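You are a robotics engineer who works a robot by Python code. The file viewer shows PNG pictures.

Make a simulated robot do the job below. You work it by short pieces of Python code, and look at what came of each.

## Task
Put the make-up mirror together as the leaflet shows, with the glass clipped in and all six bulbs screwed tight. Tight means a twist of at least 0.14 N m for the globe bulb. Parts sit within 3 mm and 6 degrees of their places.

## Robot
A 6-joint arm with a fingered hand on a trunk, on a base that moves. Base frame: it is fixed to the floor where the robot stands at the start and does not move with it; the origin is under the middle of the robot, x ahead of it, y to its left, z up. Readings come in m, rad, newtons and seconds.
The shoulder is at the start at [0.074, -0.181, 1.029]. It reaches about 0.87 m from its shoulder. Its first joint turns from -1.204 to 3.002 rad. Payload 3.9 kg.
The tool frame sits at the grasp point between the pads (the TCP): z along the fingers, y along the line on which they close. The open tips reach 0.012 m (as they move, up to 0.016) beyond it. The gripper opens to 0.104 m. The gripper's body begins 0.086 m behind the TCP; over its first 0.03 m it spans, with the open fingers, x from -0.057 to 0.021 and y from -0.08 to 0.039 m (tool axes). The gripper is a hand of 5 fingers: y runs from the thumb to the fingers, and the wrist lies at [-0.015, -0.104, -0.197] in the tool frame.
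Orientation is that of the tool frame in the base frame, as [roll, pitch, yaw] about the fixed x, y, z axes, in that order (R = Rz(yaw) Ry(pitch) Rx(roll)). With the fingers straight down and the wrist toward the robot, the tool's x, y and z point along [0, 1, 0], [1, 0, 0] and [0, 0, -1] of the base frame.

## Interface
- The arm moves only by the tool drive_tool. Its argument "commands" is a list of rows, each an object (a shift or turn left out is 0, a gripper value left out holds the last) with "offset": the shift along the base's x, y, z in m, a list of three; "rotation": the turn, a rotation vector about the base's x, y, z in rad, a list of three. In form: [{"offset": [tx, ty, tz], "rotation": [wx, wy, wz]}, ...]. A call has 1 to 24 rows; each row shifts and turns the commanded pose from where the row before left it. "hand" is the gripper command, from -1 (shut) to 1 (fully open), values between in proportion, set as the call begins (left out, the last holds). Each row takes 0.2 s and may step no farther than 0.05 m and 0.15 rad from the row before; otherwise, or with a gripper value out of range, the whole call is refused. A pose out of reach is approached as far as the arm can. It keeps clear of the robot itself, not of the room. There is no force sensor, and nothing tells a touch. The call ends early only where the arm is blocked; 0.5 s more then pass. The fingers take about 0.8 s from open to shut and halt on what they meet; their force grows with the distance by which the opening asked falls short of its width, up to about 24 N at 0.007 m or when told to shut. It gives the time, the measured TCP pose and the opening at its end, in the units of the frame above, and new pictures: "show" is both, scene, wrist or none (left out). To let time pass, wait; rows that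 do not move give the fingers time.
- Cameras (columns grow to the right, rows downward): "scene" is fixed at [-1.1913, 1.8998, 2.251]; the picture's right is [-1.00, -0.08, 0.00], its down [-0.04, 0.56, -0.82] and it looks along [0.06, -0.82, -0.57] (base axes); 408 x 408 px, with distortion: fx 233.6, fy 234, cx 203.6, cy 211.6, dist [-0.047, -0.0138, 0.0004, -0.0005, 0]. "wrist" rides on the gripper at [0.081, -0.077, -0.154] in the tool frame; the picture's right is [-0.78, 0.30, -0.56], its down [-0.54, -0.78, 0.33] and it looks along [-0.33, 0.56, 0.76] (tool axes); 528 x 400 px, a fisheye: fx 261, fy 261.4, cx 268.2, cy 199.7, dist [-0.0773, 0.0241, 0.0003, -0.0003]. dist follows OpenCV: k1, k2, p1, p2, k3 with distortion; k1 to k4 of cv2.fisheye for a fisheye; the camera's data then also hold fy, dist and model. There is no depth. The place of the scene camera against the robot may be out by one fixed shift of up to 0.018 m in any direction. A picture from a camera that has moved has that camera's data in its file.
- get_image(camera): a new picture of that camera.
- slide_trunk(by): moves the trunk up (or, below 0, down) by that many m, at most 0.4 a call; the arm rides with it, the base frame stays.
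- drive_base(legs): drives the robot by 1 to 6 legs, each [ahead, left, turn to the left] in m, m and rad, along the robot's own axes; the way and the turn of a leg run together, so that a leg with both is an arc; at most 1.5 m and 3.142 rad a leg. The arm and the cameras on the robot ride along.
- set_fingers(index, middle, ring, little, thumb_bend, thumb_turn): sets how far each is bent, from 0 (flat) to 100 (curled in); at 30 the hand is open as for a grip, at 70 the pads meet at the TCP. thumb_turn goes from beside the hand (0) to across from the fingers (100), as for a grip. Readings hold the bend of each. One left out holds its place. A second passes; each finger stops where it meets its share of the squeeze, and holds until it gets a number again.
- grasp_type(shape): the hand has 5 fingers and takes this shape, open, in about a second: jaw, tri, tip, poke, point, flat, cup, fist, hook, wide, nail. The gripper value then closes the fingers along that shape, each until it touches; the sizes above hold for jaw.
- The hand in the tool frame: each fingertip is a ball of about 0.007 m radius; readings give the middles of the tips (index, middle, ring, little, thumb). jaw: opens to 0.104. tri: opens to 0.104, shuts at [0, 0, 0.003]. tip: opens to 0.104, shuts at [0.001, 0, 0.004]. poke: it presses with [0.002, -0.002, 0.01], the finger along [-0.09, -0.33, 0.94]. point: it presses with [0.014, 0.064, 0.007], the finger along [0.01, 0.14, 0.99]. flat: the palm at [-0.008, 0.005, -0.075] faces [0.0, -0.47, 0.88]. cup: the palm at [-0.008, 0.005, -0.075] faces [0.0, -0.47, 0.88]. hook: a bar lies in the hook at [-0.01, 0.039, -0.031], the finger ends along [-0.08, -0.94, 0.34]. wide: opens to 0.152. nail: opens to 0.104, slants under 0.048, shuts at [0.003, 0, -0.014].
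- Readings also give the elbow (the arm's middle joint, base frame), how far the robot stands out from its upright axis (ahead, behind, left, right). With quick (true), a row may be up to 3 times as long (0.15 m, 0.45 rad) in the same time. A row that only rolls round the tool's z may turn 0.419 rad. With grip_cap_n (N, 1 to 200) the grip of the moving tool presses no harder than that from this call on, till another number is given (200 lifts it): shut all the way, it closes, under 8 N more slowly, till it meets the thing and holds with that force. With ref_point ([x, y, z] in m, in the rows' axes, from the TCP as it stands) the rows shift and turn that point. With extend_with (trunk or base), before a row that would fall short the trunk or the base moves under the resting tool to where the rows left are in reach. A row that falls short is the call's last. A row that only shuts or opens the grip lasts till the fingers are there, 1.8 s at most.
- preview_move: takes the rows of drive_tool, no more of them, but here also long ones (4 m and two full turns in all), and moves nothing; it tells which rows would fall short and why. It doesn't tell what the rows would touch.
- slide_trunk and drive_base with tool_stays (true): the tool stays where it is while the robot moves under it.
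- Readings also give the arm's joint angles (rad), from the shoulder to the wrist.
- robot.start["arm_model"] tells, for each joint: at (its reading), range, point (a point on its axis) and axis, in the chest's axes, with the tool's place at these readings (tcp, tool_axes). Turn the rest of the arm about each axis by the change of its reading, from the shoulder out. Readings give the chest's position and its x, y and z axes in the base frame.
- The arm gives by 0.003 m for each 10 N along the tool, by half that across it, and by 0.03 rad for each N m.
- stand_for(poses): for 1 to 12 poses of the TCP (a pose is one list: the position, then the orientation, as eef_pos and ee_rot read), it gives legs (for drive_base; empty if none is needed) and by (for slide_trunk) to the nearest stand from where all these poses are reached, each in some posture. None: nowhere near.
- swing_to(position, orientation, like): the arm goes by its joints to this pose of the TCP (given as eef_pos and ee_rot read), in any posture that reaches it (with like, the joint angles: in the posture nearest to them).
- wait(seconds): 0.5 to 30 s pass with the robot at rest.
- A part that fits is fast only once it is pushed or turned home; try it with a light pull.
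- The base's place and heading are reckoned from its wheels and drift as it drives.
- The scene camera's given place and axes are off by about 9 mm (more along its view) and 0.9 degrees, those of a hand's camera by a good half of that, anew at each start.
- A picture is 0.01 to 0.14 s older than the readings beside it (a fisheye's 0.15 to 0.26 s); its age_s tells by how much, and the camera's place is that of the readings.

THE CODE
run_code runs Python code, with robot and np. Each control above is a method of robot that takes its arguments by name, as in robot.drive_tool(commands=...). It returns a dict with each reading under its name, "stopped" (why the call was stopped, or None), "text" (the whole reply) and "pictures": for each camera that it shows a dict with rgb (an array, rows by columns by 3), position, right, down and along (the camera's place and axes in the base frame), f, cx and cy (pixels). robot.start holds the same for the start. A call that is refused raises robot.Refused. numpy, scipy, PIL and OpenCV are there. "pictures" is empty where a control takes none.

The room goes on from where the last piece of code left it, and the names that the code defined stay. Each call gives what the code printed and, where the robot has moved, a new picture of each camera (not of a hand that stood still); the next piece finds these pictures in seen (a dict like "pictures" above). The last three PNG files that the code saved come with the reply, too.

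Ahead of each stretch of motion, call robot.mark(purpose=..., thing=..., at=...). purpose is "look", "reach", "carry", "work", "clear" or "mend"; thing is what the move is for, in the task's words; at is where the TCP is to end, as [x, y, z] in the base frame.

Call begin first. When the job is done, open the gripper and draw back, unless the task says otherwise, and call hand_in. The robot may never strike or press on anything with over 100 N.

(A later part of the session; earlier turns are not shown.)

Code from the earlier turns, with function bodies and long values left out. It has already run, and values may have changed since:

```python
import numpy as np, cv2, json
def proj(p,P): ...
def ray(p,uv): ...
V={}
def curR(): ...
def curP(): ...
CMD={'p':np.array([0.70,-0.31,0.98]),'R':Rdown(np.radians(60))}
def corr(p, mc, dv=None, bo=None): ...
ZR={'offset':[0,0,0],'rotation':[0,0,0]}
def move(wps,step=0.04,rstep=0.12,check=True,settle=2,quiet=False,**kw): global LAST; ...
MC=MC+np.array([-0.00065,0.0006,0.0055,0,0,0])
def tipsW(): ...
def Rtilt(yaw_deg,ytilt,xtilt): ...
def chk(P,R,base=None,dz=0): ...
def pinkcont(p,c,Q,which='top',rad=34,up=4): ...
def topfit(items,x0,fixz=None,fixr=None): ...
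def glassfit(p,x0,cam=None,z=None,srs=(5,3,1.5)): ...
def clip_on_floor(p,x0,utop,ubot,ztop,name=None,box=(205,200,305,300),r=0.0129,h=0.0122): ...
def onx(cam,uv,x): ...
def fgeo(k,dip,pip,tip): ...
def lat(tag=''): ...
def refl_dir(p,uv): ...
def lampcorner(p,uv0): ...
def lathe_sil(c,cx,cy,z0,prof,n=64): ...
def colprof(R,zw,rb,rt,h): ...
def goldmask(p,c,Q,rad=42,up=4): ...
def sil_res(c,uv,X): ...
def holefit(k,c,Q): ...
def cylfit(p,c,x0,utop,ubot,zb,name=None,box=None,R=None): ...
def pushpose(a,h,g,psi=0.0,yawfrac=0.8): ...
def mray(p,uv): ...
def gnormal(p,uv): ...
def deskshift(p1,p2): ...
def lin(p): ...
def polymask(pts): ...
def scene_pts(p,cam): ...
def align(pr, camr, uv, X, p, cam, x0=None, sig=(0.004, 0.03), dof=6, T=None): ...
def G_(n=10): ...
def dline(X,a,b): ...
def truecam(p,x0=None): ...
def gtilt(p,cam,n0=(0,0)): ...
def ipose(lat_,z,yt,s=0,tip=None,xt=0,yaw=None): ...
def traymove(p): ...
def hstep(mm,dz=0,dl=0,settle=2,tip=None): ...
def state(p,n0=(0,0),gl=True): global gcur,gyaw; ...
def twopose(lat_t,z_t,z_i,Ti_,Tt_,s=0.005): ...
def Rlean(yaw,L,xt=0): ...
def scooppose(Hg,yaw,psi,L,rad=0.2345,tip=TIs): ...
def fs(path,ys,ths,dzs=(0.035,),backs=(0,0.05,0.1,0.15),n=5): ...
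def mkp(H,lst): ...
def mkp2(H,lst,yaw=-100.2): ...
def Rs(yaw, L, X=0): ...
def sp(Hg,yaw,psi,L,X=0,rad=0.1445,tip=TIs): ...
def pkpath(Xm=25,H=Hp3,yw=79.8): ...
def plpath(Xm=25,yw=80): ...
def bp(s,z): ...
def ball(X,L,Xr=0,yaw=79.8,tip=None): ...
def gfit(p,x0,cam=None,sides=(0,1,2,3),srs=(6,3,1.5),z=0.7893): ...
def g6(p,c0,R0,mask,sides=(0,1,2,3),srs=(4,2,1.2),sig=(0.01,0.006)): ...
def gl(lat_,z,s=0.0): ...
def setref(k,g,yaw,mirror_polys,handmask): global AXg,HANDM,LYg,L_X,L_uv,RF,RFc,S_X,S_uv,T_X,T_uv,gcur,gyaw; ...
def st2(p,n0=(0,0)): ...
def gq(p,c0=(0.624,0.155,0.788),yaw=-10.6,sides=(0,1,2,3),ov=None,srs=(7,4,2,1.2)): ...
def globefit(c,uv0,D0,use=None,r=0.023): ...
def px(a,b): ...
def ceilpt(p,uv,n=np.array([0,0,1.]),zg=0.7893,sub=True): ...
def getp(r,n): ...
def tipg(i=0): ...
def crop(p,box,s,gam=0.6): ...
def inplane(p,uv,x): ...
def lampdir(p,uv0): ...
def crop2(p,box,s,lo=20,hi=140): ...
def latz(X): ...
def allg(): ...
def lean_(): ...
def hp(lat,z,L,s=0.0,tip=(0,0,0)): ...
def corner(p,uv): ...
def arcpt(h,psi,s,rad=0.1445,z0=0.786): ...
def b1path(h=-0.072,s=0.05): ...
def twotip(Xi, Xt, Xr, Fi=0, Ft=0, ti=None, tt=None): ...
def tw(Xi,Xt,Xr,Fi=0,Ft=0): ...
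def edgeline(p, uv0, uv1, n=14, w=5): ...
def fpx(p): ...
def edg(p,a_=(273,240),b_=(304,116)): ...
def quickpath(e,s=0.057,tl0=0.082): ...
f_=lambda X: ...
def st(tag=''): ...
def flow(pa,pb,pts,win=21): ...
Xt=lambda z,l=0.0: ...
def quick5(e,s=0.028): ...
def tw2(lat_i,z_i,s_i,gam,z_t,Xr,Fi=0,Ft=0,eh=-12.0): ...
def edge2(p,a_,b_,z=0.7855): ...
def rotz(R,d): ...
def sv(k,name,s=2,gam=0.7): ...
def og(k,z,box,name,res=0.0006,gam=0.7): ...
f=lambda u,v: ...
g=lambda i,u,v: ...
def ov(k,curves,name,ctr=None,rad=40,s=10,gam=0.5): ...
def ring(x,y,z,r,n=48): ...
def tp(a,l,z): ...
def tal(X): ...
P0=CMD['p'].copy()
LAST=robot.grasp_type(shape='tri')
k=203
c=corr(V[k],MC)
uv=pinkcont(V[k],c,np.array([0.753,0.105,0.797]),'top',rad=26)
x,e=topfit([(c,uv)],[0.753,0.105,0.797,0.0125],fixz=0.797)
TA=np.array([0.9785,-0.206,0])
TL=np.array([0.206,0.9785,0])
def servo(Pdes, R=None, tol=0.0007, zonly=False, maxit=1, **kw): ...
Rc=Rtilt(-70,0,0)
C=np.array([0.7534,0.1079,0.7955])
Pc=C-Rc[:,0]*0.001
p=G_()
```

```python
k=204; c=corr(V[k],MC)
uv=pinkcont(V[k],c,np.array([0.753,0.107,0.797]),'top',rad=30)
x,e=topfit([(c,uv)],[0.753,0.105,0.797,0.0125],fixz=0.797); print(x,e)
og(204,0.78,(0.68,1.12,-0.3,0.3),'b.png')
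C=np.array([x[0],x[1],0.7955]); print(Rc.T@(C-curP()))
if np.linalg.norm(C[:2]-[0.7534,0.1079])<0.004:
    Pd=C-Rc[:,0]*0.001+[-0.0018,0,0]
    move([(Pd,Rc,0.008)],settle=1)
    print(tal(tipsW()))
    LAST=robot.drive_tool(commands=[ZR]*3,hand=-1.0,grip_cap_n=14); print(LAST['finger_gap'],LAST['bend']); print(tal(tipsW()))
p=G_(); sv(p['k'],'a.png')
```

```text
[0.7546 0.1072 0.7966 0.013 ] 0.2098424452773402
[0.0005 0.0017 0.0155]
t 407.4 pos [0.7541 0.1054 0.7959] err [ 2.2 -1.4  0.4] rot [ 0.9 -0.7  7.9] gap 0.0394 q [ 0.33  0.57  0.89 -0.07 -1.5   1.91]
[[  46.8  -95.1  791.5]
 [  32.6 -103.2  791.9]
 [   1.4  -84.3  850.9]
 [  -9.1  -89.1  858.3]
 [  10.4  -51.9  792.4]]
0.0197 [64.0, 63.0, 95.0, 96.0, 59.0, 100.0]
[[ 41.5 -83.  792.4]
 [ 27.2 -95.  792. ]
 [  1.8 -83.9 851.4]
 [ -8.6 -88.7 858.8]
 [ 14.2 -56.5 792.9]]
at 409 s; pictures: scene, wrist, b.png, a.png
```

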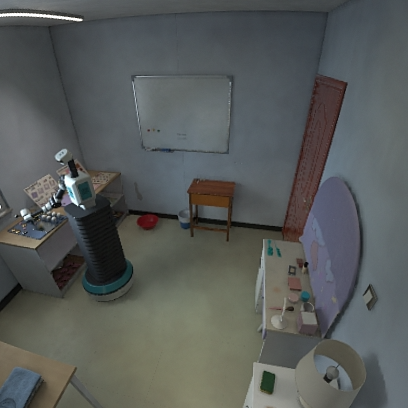

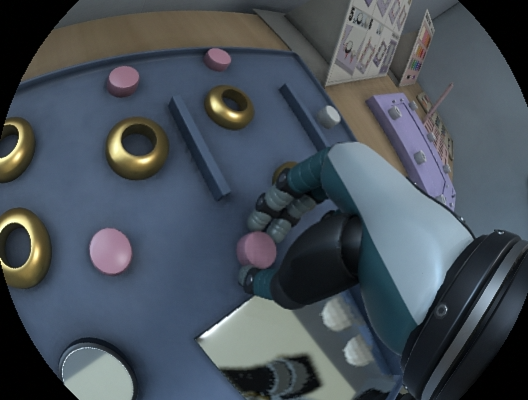

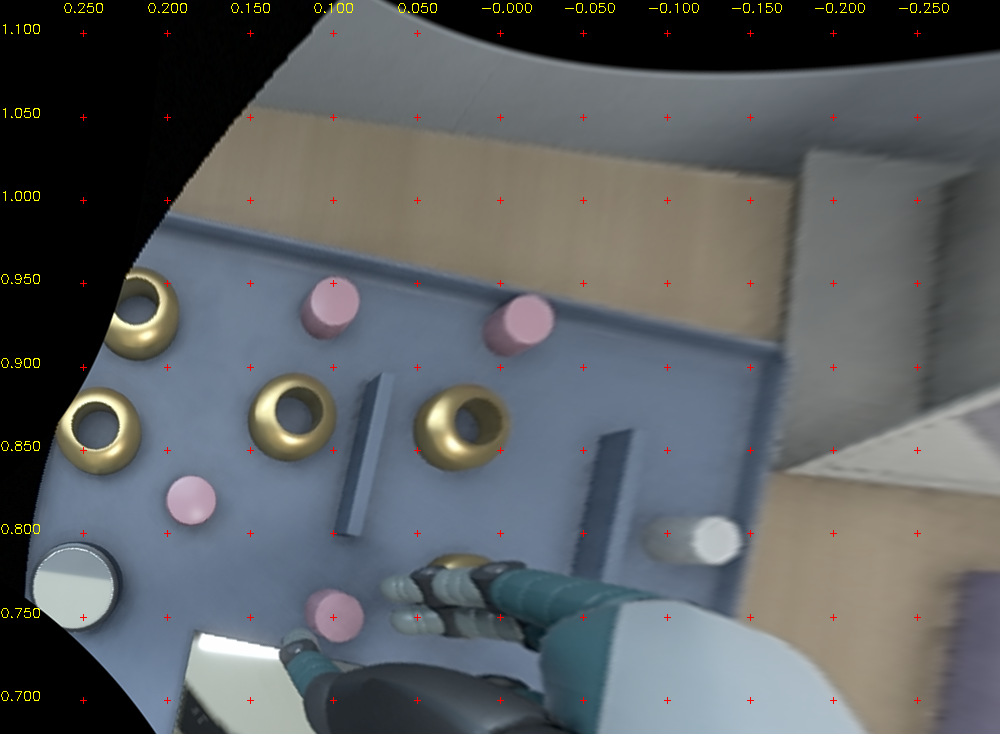

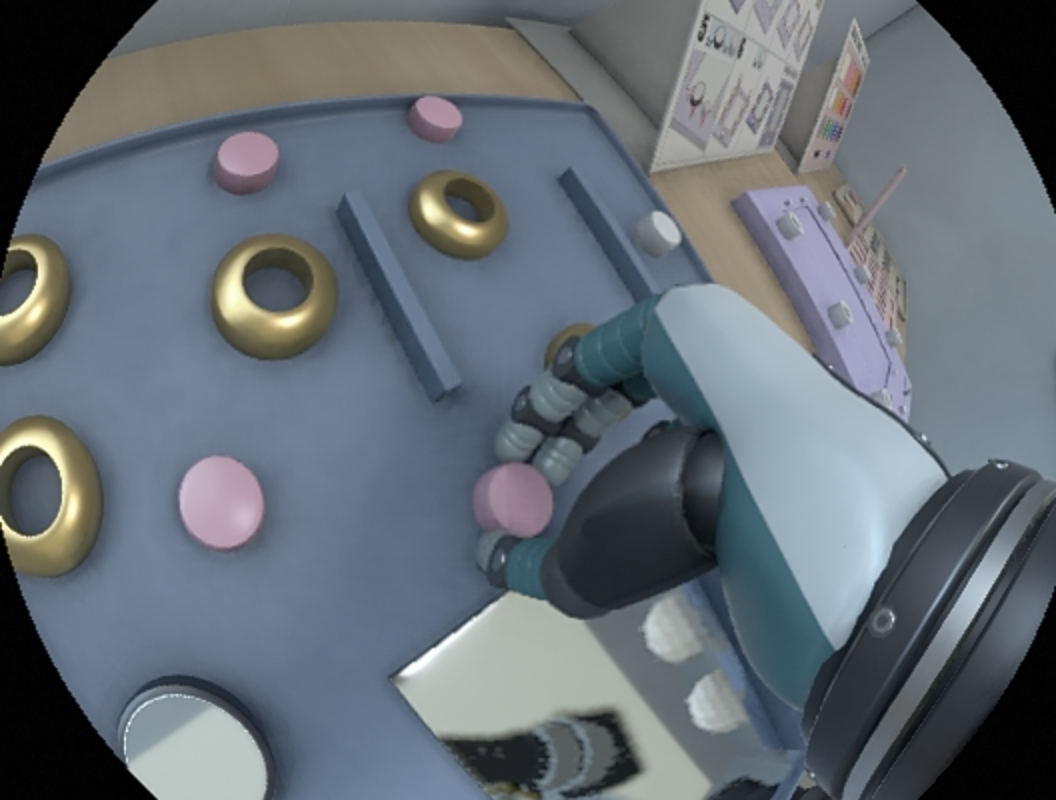

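```python
Rp=Rtilt(-25,0,0)
cl=np.array([0.7546,0.1072,0.7955]); offt=CMD['R'].T@(cl-CMD['p'])
Pp=tp(-135,42,0.7957)-Rp@offt
robot.mark(purpose='carry',thing='clip B (prop for the glass)',at=list(map(float,Pp)))
P0=CMD['p'].copy()
move([(P0+[-0.002,0.002,0.014],None,0.008),(0.5*(P0+Pp)+[0,0,0.028],Rtilt(-48,0,0),0.03),(Pp+[0,0,0.012],Rp,0.03),(Pp,Rp,0.007)],rstep=0.14,settle=2)
print(LAST['finger_gap'],tal(tipsW()))
p=G_(); sv(p['k'],'a.png')
```

```text
t 411.5 pos [0.6199 0.2506 0.7965] err [ 0.5 -1.6  0.8] rot [ 0.3  0.5 -0.5] gap 0.0189 q [ 0.    0.26  1.54 -0.38 -1.43  1.43]
0.0189 [[-119.8   43.9  792.5]
 [-122.7   25.5  792.1]
 [-144.4   15.   862.5]
 [-149.1    2.7  865.8]
 [-155.    42.4  793.5]]
at 412 s; pictures: scene, wrist, a.png
```

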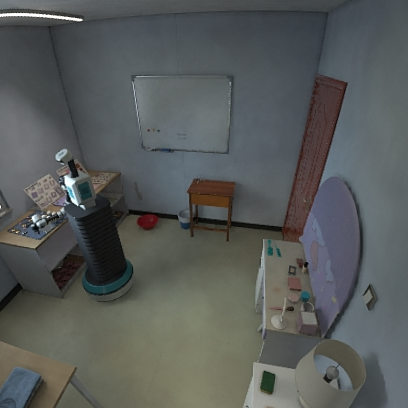

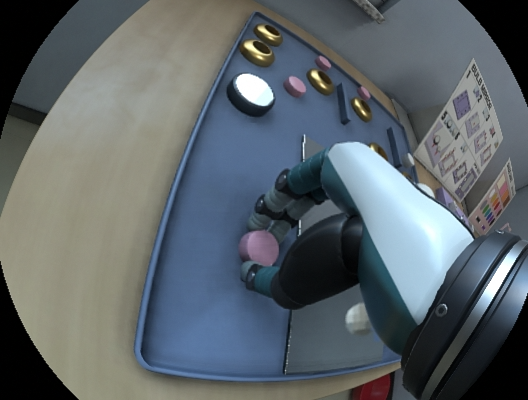

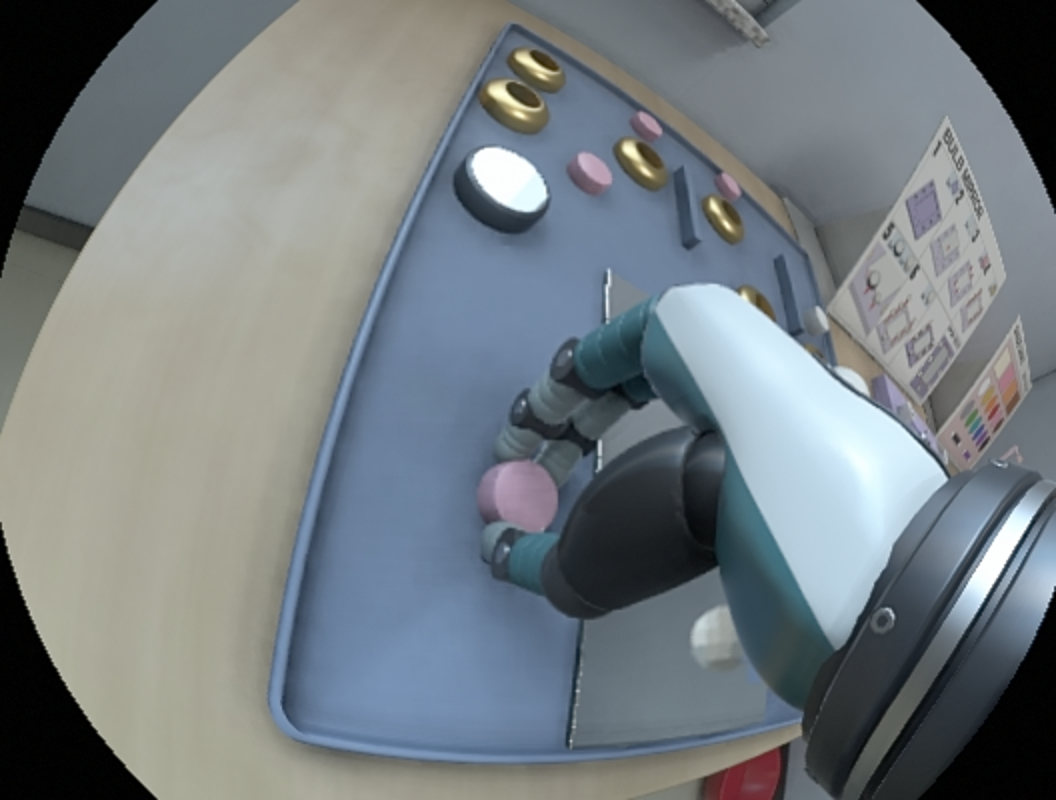

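```python
P0=CMD['p'].copy()
robot.mark(purpose='clear',thing='clip B',at=list(map(float,P0+[0,0,0.025])))
move([(P0+[0,0,0.001],None)],hand=-0.15,settle=2,quiet=True)
move([(P0+[0,0,0.025],None,0.025)],settle=0,quiet=True)
Rg=Rtilt(-12,0.008,0.03)
Pg=tp(-114,-47,0.7915)
robot.mark(purpose='work',thing='glass (slide it against the divider)',at=list(map(float,tp(-43,-26,0.7915))))
move([(Pg+[0,0,0.025],Rg,0.03),(Pg+[0,0,0.012],Rg,0.013),(Pg,Rg,0.006)],hand=1.0,grip_cap_n=200,settle=2)
print(tal(tipsW()))
move([(tp(-112,-45,0.7915),Rg),(tp(-44,-25,0.7915),Rg,0.012)],settle=2)
print(tal(tipsW()))
p=G_(); sv(p['k'],'a.png'); og(p['k'],0.785,(0.48,1.1,-0.25,0.42),'b.png');
```

```text
t 415.9 pos [0.6261 0.1614 0.7982] err [ 2.8 -1.6  6.7] rot [ -3.6 -22.3   6.7] gap 0.0969 q [-0.35  0.56  1.74 -0.16 -1.17  1.46]
[[ -53.1  -38.1  797.9]
 [ -52.   -57.2  796.5]
 [-119.4  -74.9  852.6]
 [-120.9  -85.9  858.6]
 [-171.1  -48.1  796.1]]
t 417.9 pos [0.6973 0.1705 0.7958] err [1.  0.4 4.3] rot [ 2.4 -8.2  9.2] gap 0.0952 q [-0.16  0.61  1.5  -0.03 -1.09  1.35]
[[  14.7  -14.4  794.6]
 [  16.   -31.1  792. ]
 [ -50.7  -51.5  850.2]
 [ -52.1  -62.5  856.2]
 [-100.9  -23.6  794.5]]
at 418 s; pictures: scene, wrist, a.png, b.png
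```

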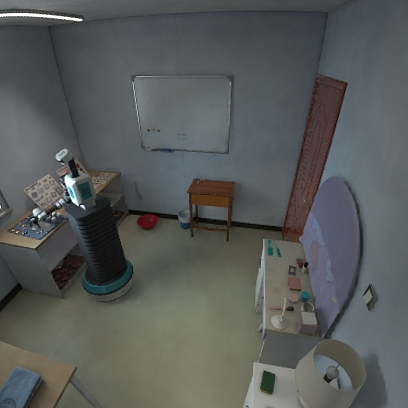

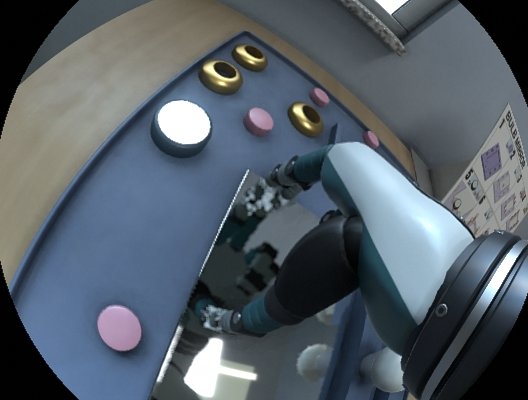

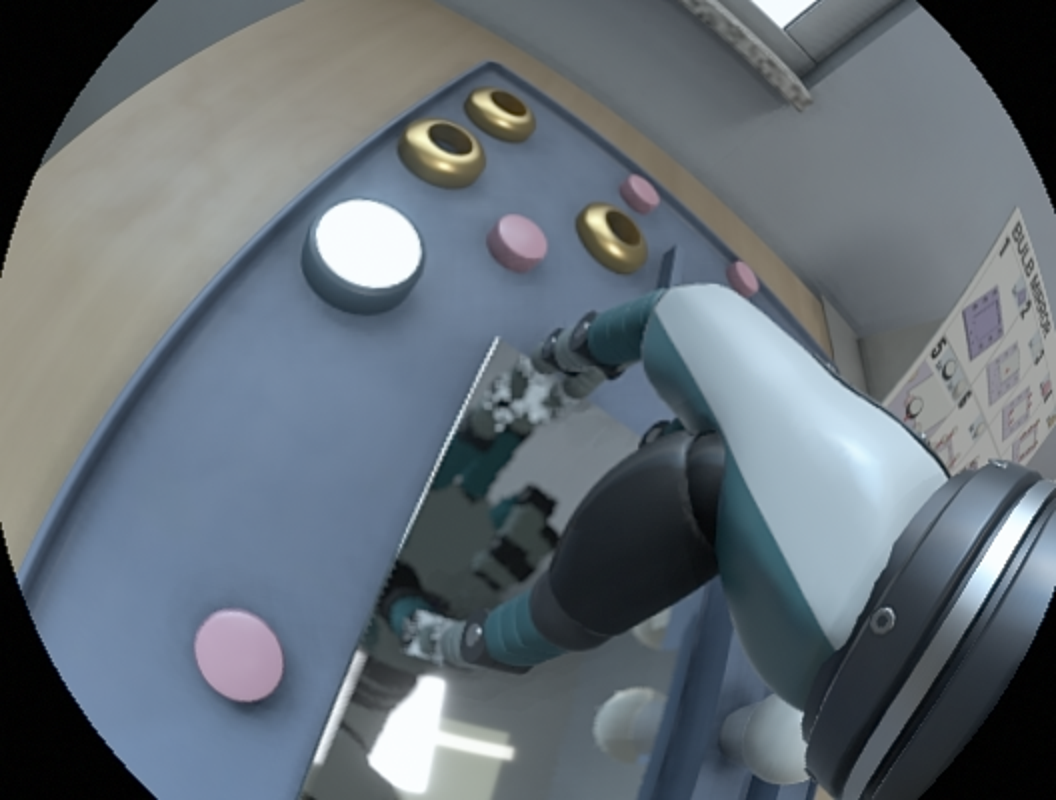

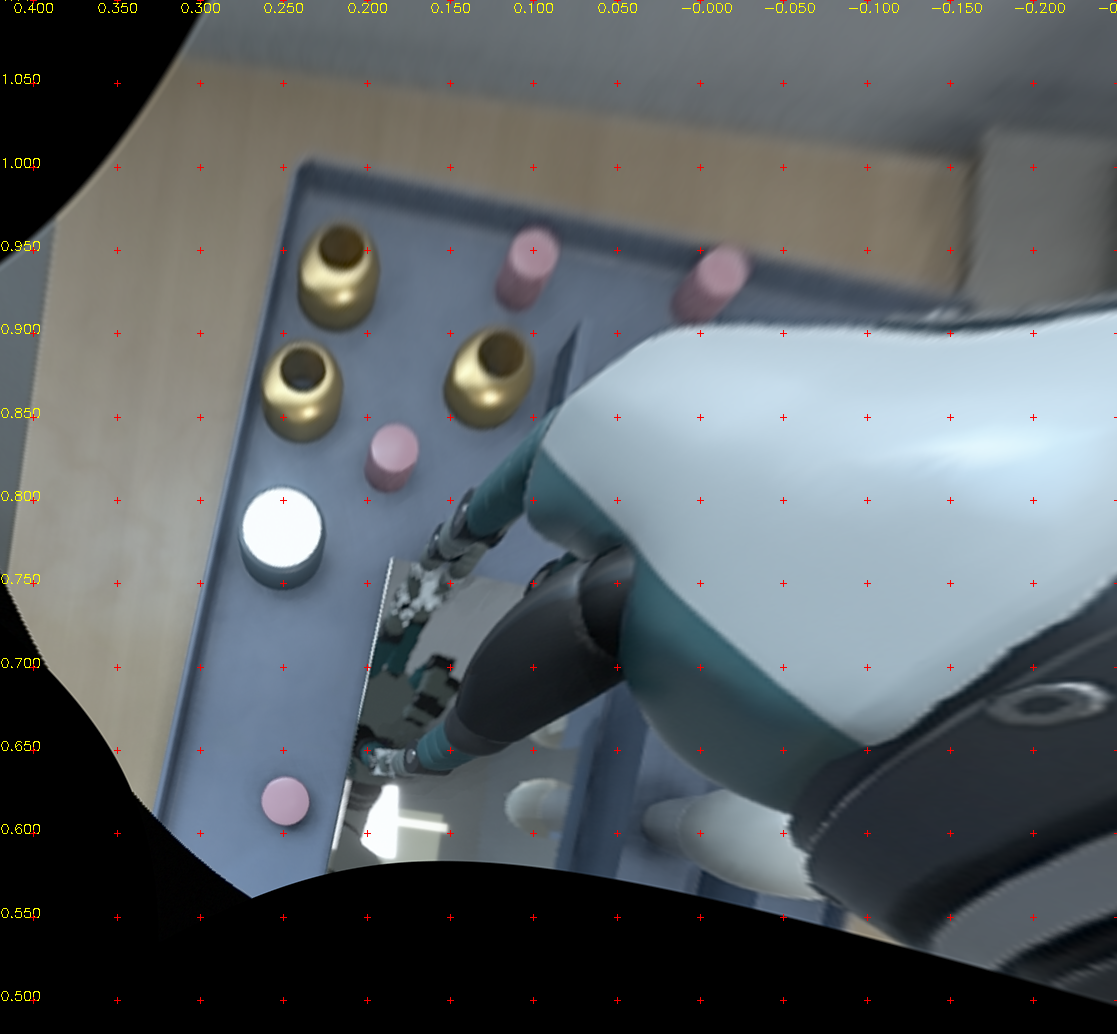

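```python
P0=CMD['p'].copy()
robot.mark(purpose='reach',thing='glass (near edge)',at=list(map(float,tp(-200,-48,0.79))))
move([(P0+[-0.003,0,0.018],None,0.018),(tp(-160,-40,0.825),Rtilt(-12,0.1,0.0),0.04)],settle=0)
LAST=robot.grasp_type(shape='nail'); print(LAST['fingertips'],LAST['bend'])
move([(tp(-195,-45,0.815),Rtilt(-12,0.17,0.0),0.02)],hand=-0.25,settle=3)
print(LAST['fingertips'],LAST['bend'],LAST['finger_gap']); print(tal(tipsW()))
p=G_(); sv(p['k'],'a.png'); og(p['k'],0.787,(0.46,0.85,-0.05,0.36),'b.png',res=0.0004); crop(p,(200,160,380,330),6).save('c.png')
```

```text
t 420.4 pos [0.5813 0.1781 0.8251] err [ 1.6 -1.2  0.1] rot [-2.7 -2.9  3.6] gap 0.1017 q [-0.39  0.41  1.9  -0.36 -1.31  1.42]
[[0.0013, 0.0575, 0.0025], [-0.009, -0.0037, -0.0415], [-0.0252, -0.007, -0.0554], [-0.036, -0.0083, -0.0618], [0.0004, -0.059, 0.0022]] [32.0, 90.0, 95.0, 96.0, 33.0, 97.0]
t 423.1 pos [0.5445 0.1804 0.8138] err [ 0.1 -1.2 -1.2] rot [-1.9  5.7  3.6] gap 0.0405 q [-0.44  0.26  1.9  -0.58 -1.24  1.42]
[[0.0022, 0.0278, -0.0135], [-0.0093, -0.0036, -0.0469], [-0.0252, -0.007, -0.0554], [-0.0374, -0.0079, -0.0614], [0.0, -0.0271, -0.0154]] [65.0, 93.0, 95.0, 96.0, 44.0, 100.0] 0.0405
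[[-169.5  -43.9  831.7]
 [-205.9  -55.4  859.5]
 [-210.6  -71.3  867.4]
 [-212.5  -83.4  873.2]
 [-223.9  -46.2  824.5]]
at 423 s; pictures: scene, wrist, a.png, b.png, c.png
```

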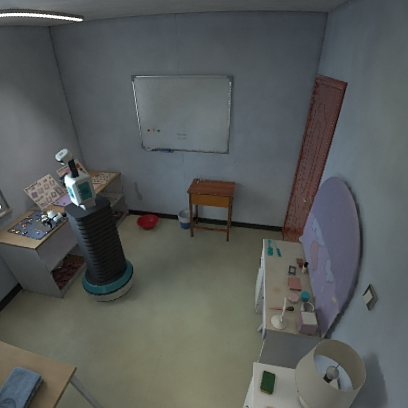

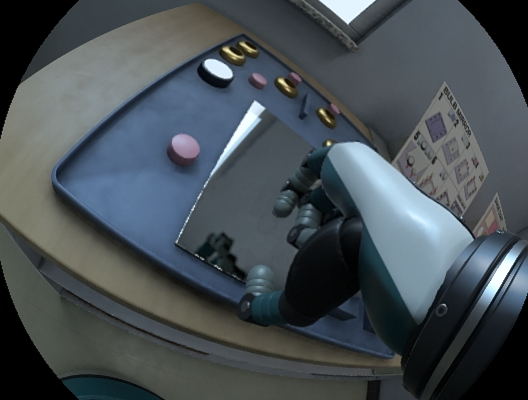

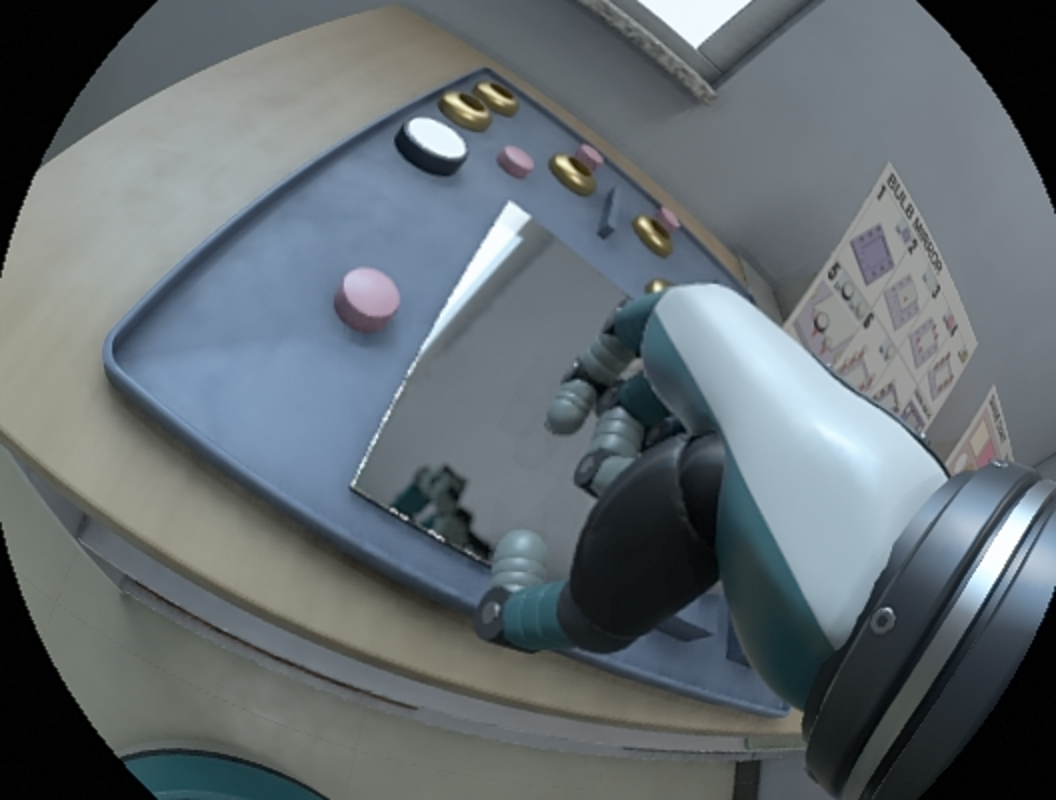

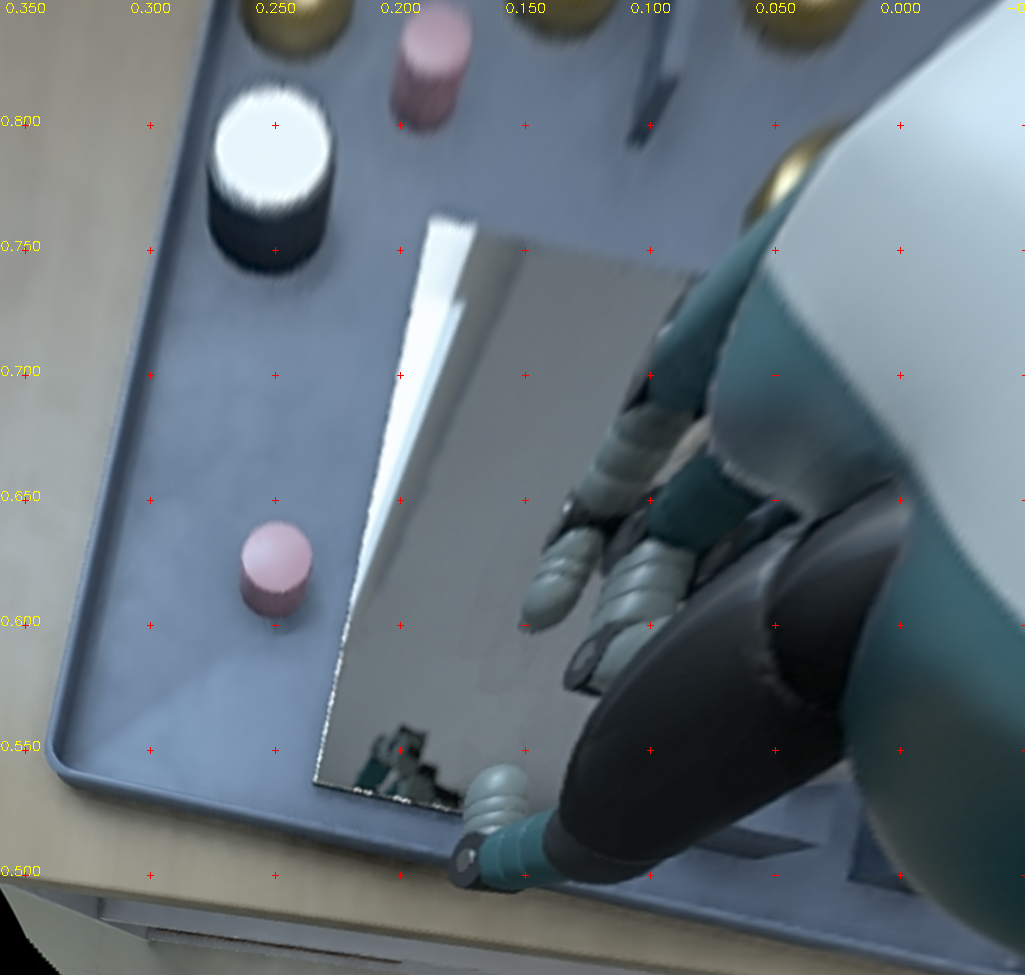

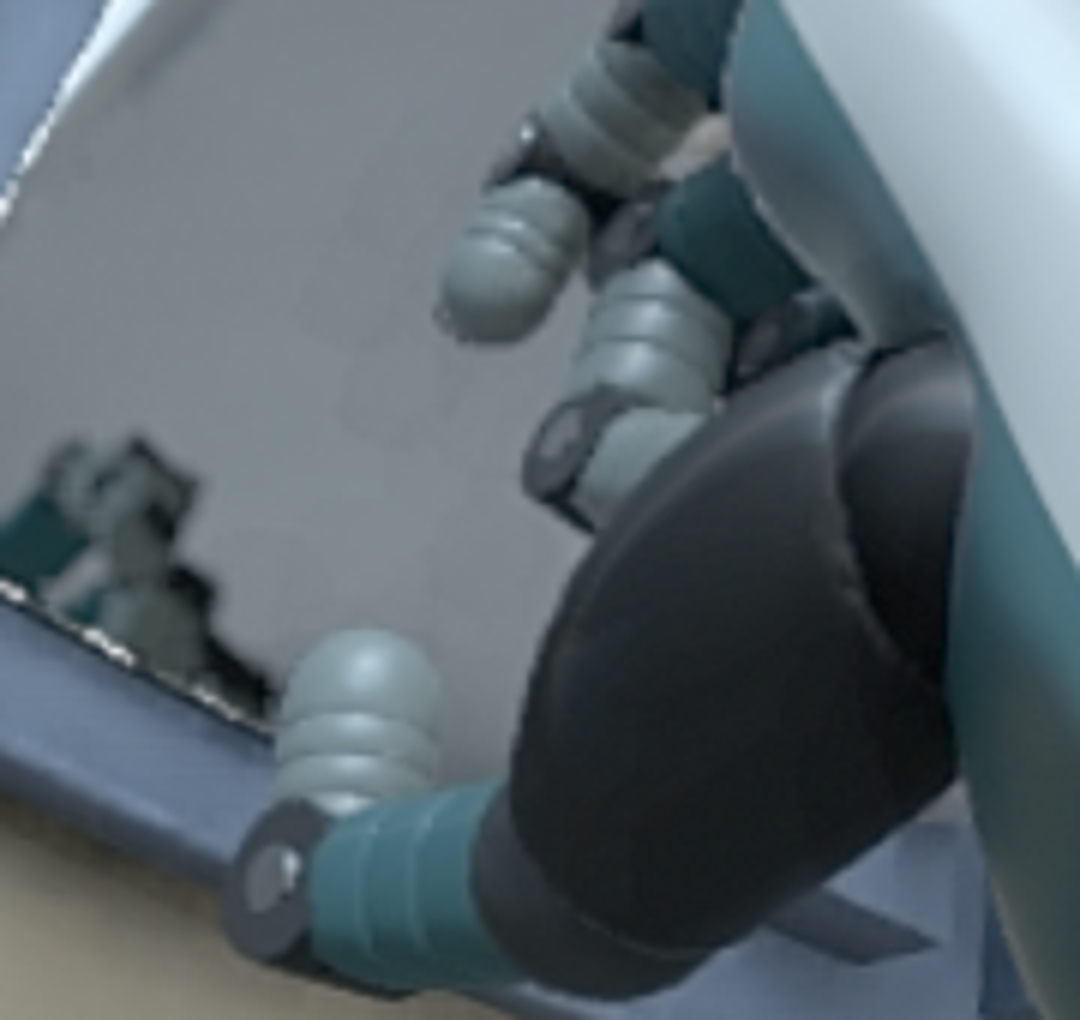

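```python
k=max(V); c=corr(V[k],MC); Rm=curR(); Pm=curP()
def t2w(X): return Pm+np.asarray(X)@Rm.T
print('thumb tip px',(proj(c,t2w([0,-0.0271,-0.0154]))[0]-[200,160])*6,'index',(proj(c,t2w([0.0022,0.0278,-0.0135]))[0]-[200,160])*6)
def onx(uv,x):
    r=Rm.T@ray(c,np.array([uv]))[0]; o=Rm.T@(c['position']-Pm); return o+r*(x-o[0])/r[0]
for x in (0.0,0.004,0.008,0.012):
    print(x,'IP disc',np.round(onx((200+275/6,160+880/6),x)*1000,1),'idx DIP',np.round(onx((200+520/6,160+145/6),x)*1000,1),'nail',np.round(onx((200+445/6,160+320/6),x)*1000,1))
for d in (0.15,0.155,0.16,0.165):
    r=Rm.T@ray(c,np.array([(200+275/6,160+880/6)]))[0]; o=Rm.T@(c['position']-Pm); print(d,np.round((o+r*d)*1000,1))
```

```text
thumb tip px [367.323  710.9383] index [487.1526 282.729 ]
0.0 IP disc [  0.  -46.4  -8.8] idx DIP [ 0.  55.8 -5.4] nail [ 0.  28.2 -1.6]
0.004 IP disc [  4.  -48.  -16.6] idx DIP [  4.   48.6 -13.4] nail [ 4.  22.5 -9.8]
0.008 IP disc [  8.  -49.5 -24.4] idx DIP [  8.   41.4 -21.4] nail [  8.   16.8 -18. ]
0.012 IP disc [ 12.  -51.1 -32.2] idx DIP [ 12.   34.2 -29.4] nail [ 12.   11.2 -26.2]
0.15 [  5.5 -48.6 -19.5]
0.155 [  3.3 -47.7 -15.1]
0.16 [  1.  -46.8 -10.8]
0.165 [ -1.2 -45.9  -6.4]
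at 423 s; pictures: none, as the robot has not moved
```

```python
def thp(a,l,z,R,tip): return (tp(a,l,z)-R@np.array(tip)-np.array([0.001,-0.001,-0.0007]),R)
Rt=Rtilt(-12,0.2,0.0); TOP=[0.0,-0.06,0.002]
print(chk(*thp(-221,-55,0.791,Rt,TOP)))
move([thp(-221,-55,0.812,Rt,TOP)+(0.012,)],hand=1.0,settle=2)
print(LAST['fingertips'][4],tal(tipsW())[[0,4]])
e=tp(-221,-55,0.812)-tipsW()[4]; e[2]=0; print(e)
P=CMD['p']+e*0.8
move([(P+[0,0,-0.012],None,0.012),(P+[0,0,-0.021],None,0.005)],settle=2)
print(tal(tipsW())[[0,4]])
p=G_(); sv(p['k'],'a.png')
```

```text
(np.float64(0.29), array([-0.44,  0.35,  0.  ,  1.81, -0.55, -1.18,  1.51]))
t 424.4 pos [0.5749 0.1653 0.8261] err [ 1.9 -0.8 -0.6] rot [-0.2  3.9  3.6] gap 0.0946 q [-0.45  0.38  1.9  -0.52 -1.25  1.48]
[-0.0003, -0.0586, 0.0022] [[-108.2  -54.7  833.1]
 [-218.8  -55.1  812.4]]
[-0.0021  0.0006  0.    ]
t 425.7 pos [0.5722 0.1652 0.8074] err [ 0.8 -1.3  1.7] rot [-0.2  3.9  3.6] gap 0.0946 q [-0.44  0.34  1.83 -0.56 -1.19  1.5 ]
[[-110.8  -55.4  814.4]
 [-221.4  -55.8  793.7]]
at 426 s; pictures: scene, wrist, a.png
```

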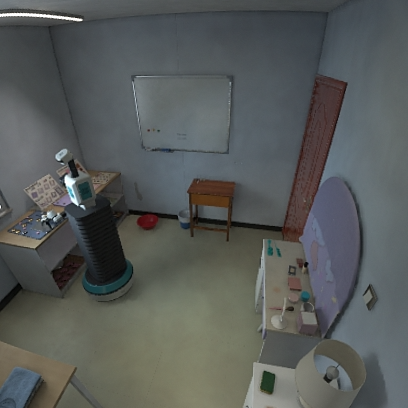

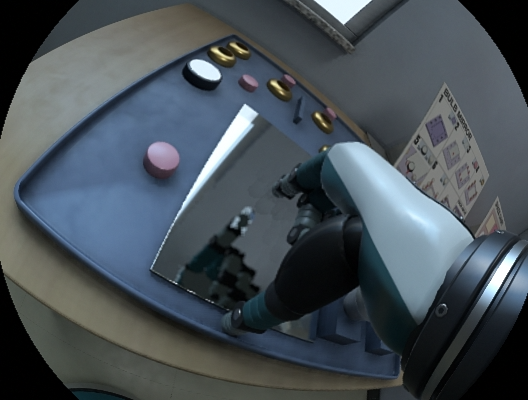

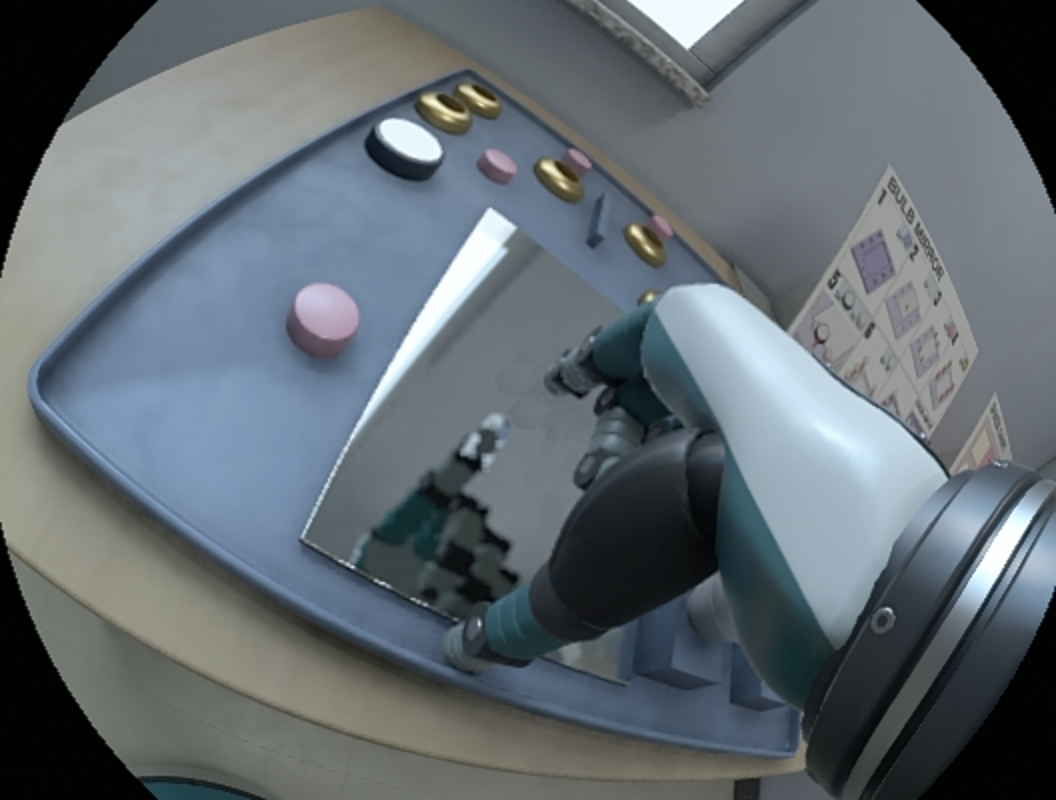

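```python
P=CMD['p'].copy(); dv=lambda a,l,z=0: TA*a/1000+TL*l/1000+np.array([0,0,z/1000])
robot.mark(purpose='work',thing='glass (slide it against the divider)',at=list(map(float,P+dv(60,15))))
move([(P+dv(6,1,0.5),None,0.006),(P+dv(60,15,0.5),None,0.012)],settle=2)
print(tal(tipsW())[[0,4]])
p=G_(); sv(p['k'],'a.png'); og(p['k'],0.786,(0.48,1.1,-0.25,0.42),'b.png');
```

```text
t 428.0 pos [0.634  0.1676 0.8034] err [ 0.8 -1.2 -2.8] rot [-0.2  9.   4.6] gap 0.0942 q [-0.32  0.46  1.69 -0.42 -1.15  1.49]
[[ -50.8  -40.2  810.1]
 [-163.9  -41.2  789.9]]
at 428 s; pictures: scene, wrist, a.png, b.png
```

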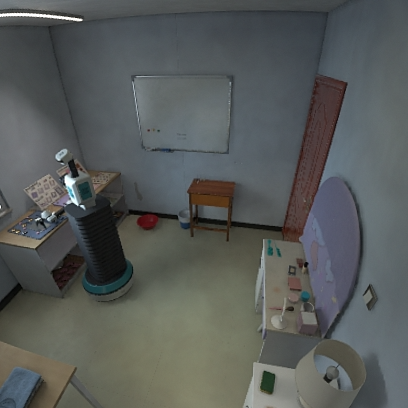

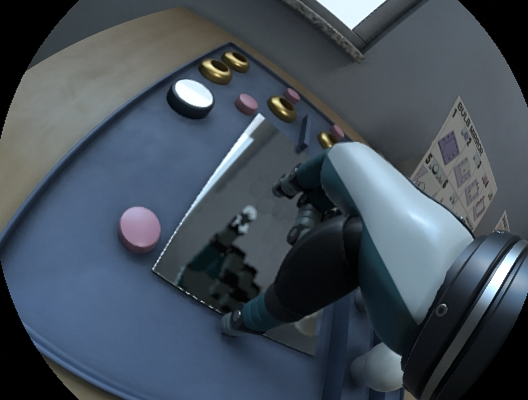

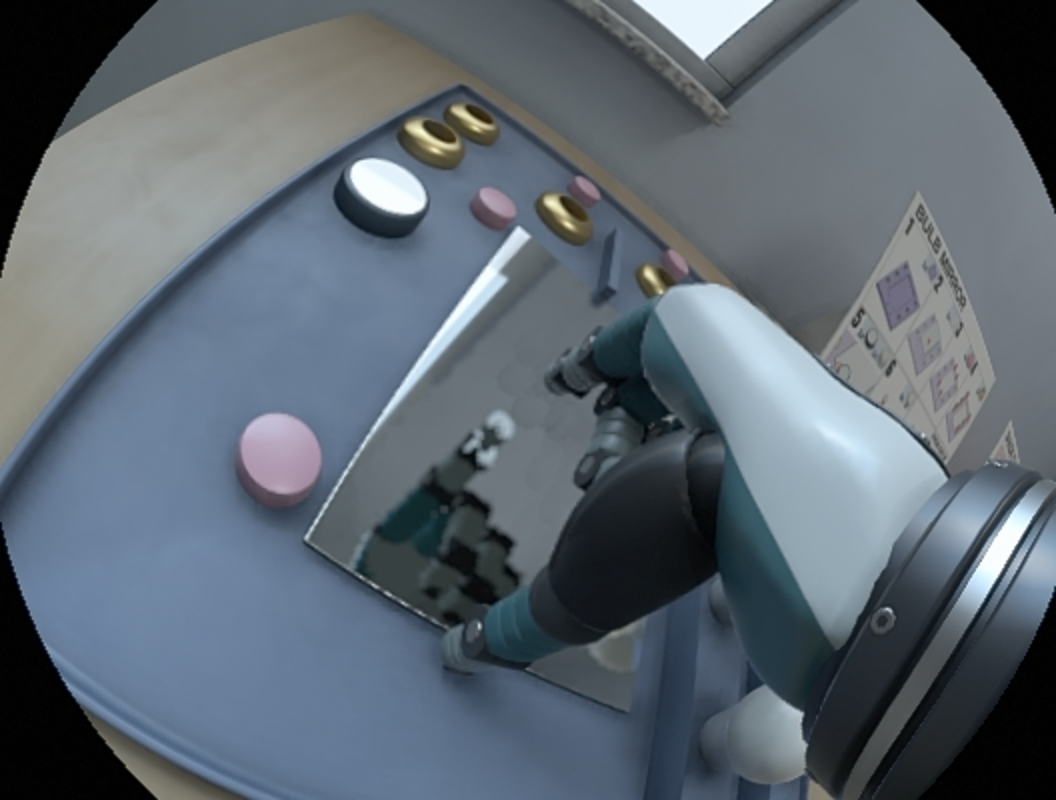

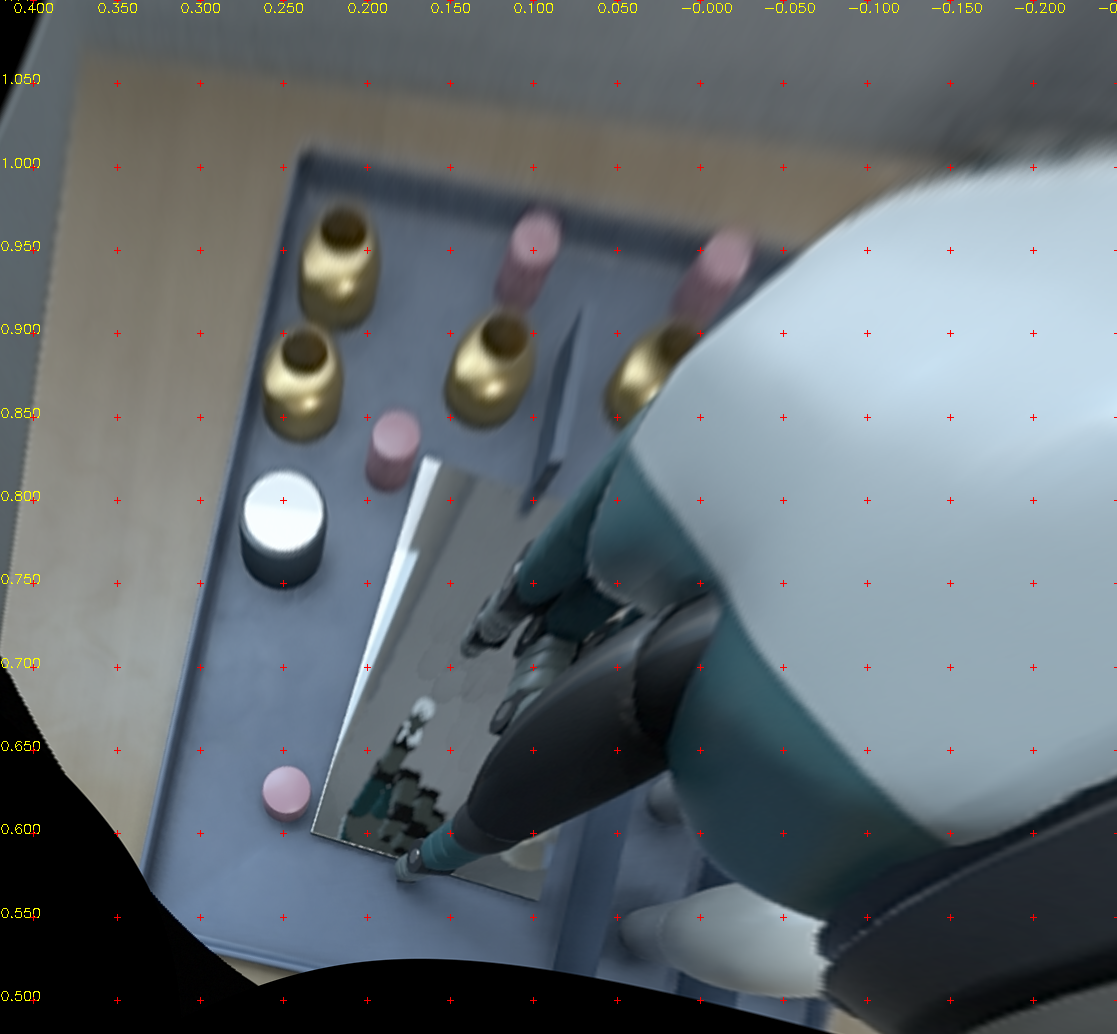

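```python
def thc(a,l,z,R,tip): return (tp(a,l,z)-R@np.array(tip),R)
TOP=[-0.0003,-0.0595,0.002]
robot.mark(purpose='work',thing='tray (turn it clear of the leaflet)',at=list(map(float,thc(108,-36,0.7935,Rt,TOP)[0])))
P=CMD['p'].copy()
move([(P+dv(-4,0,22),None,0.022),thc(30,-50,0.825,Rt,TOP)+(0.05,),thc(108,-91,0.815,Rt,TOP)+(0.04,),thc(108,-91,0.7935,Rt,TOP)+(0.011,),thc(108,-82,0.7935,Rt,TOP)+(0.009,),thc(108,-48,0.7935,Rt,TOP)+(0.009,)],settle=2)
print(tal(tipsW())[[0,4]])
p=G_(); sv(p['k'],'a.png'); og(p['k'],0.783,(0.6,1.15,-0.25,0.42),'b.png');
```

```text
PREVIEW would fall short: row 12, 13, 15, 16 (row 12: the arm is stretched; short by 0.004 m and 0.0 rad; the last pose is in reach with the trunk moved by -0.1 m; with extend_with the robot looks for a place from which the rows are in reach)
fingertips at the last pose, as now bent (base frame): [[0.951, 0.092, 0.813], [0.883, 0.097, 0.852], [0.876, 0.083, 0.859], [0.871, 0.071, 0.865], [0.841, 0.115, 0.793]]
Traceback (most recent call last):
  File "code285", line 5, in <module>
    move([(P+dv(-4,0,22),None,0.022),thc(30,-50,0.825,Rt,TOP)+(0.05,),thc(108,-91,0.815,Rt,TOP)+(0.04,),thc(108,-91,0.7935,Rt,TOP)+(0.011,),thc(108,-82,0.7935,Rt,TOP)+(0.009,),thc(108,-48,0.7935,Rt,TOP)+(0.009,)],settle=2)
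    ~~~~^^^^^^^^^^^^^^^^^^^^^^^^^^^^^^^^^^^^^^^^^^^^^^^^^^^^^^^^^^^^^^^^^^^^^^^^^^^^^^^^^^^^^^^^^^^^^^^^^^^^^^^^^^^^^^^^^^^^^^^^^^^^^^^^^^^^^^^^^^^^^^^^^^^^^^^^^^^^^^^^^^^^^^^^^^^^^^^^^^^^^^^^^^^^^^^^^^^^^^^^^^^^^^^^^^^^^^
  File "code34", line 8, in move
    print('PREVIEW',t); raise RuntimeError('preview')
                        ^^^^^^^^^^^^^^^^^^^^^^^^^^^^^
RuntimeError: preview
at 429 s; pictures: scene, wrist
```

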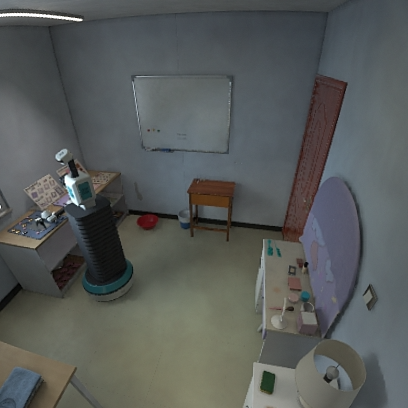

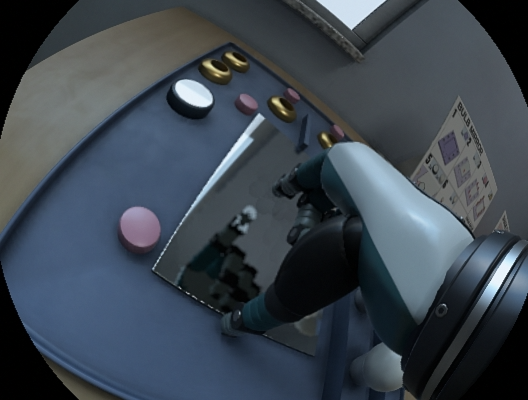

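```python
Rt2=Rtilt(-12,0.38,0.0)
print(chk(*thc(105,-91,0.7935,Rt2,TOP)),chk(*thc(105,-48,0.7935,Rt2,TOP)))
P=CMD['p'].copy()
move([(P+dv(-4,0,22),None,0.022),thc(30,-50,0.825,Rt2,TOP)+(0.05,),thc(105,-91,0.815,Rt2,TOP)+(0.04,),thc(105,-91,0.7942,Rt2,TOP)+(0.011,),thc(105,-82,0.7942,Rt2,TOP)+(0.009,),thc(105,-48,0.7942,Rt2,TOP)+(0.009,)],settle=2)
print(tal(tipsW())[[0,4]])
p=G_(); sv(p['k'],'a.png'); og(p['k'],0.783,(0.6,1.15,-0.25,0.42),'b.png');
```

```text
(np.float64(0.05), array([ 0.23,  0.71,  0.  ,  0.55, -0.62, -0.39,  1.68])) (np.float64(-0.09), array([ 0.39,  0.65,  0.  ,  0.41, -0.77, -0.38,  1.72]))
t 434.5 pos [0.8931 0.1057 0.8155] err [ 2.6 -0.2 -3.2] rot [-1.7  6.7  6.6] gap 0.0938 q [ 0.38  0.65  0.44 -0.73 -0.39  1.68]
[[215.6 -46.6 833.4]
 [106.  -48.5 790.9]]
at 435 s; pictures: scene, wrist, a.png, b.png
```

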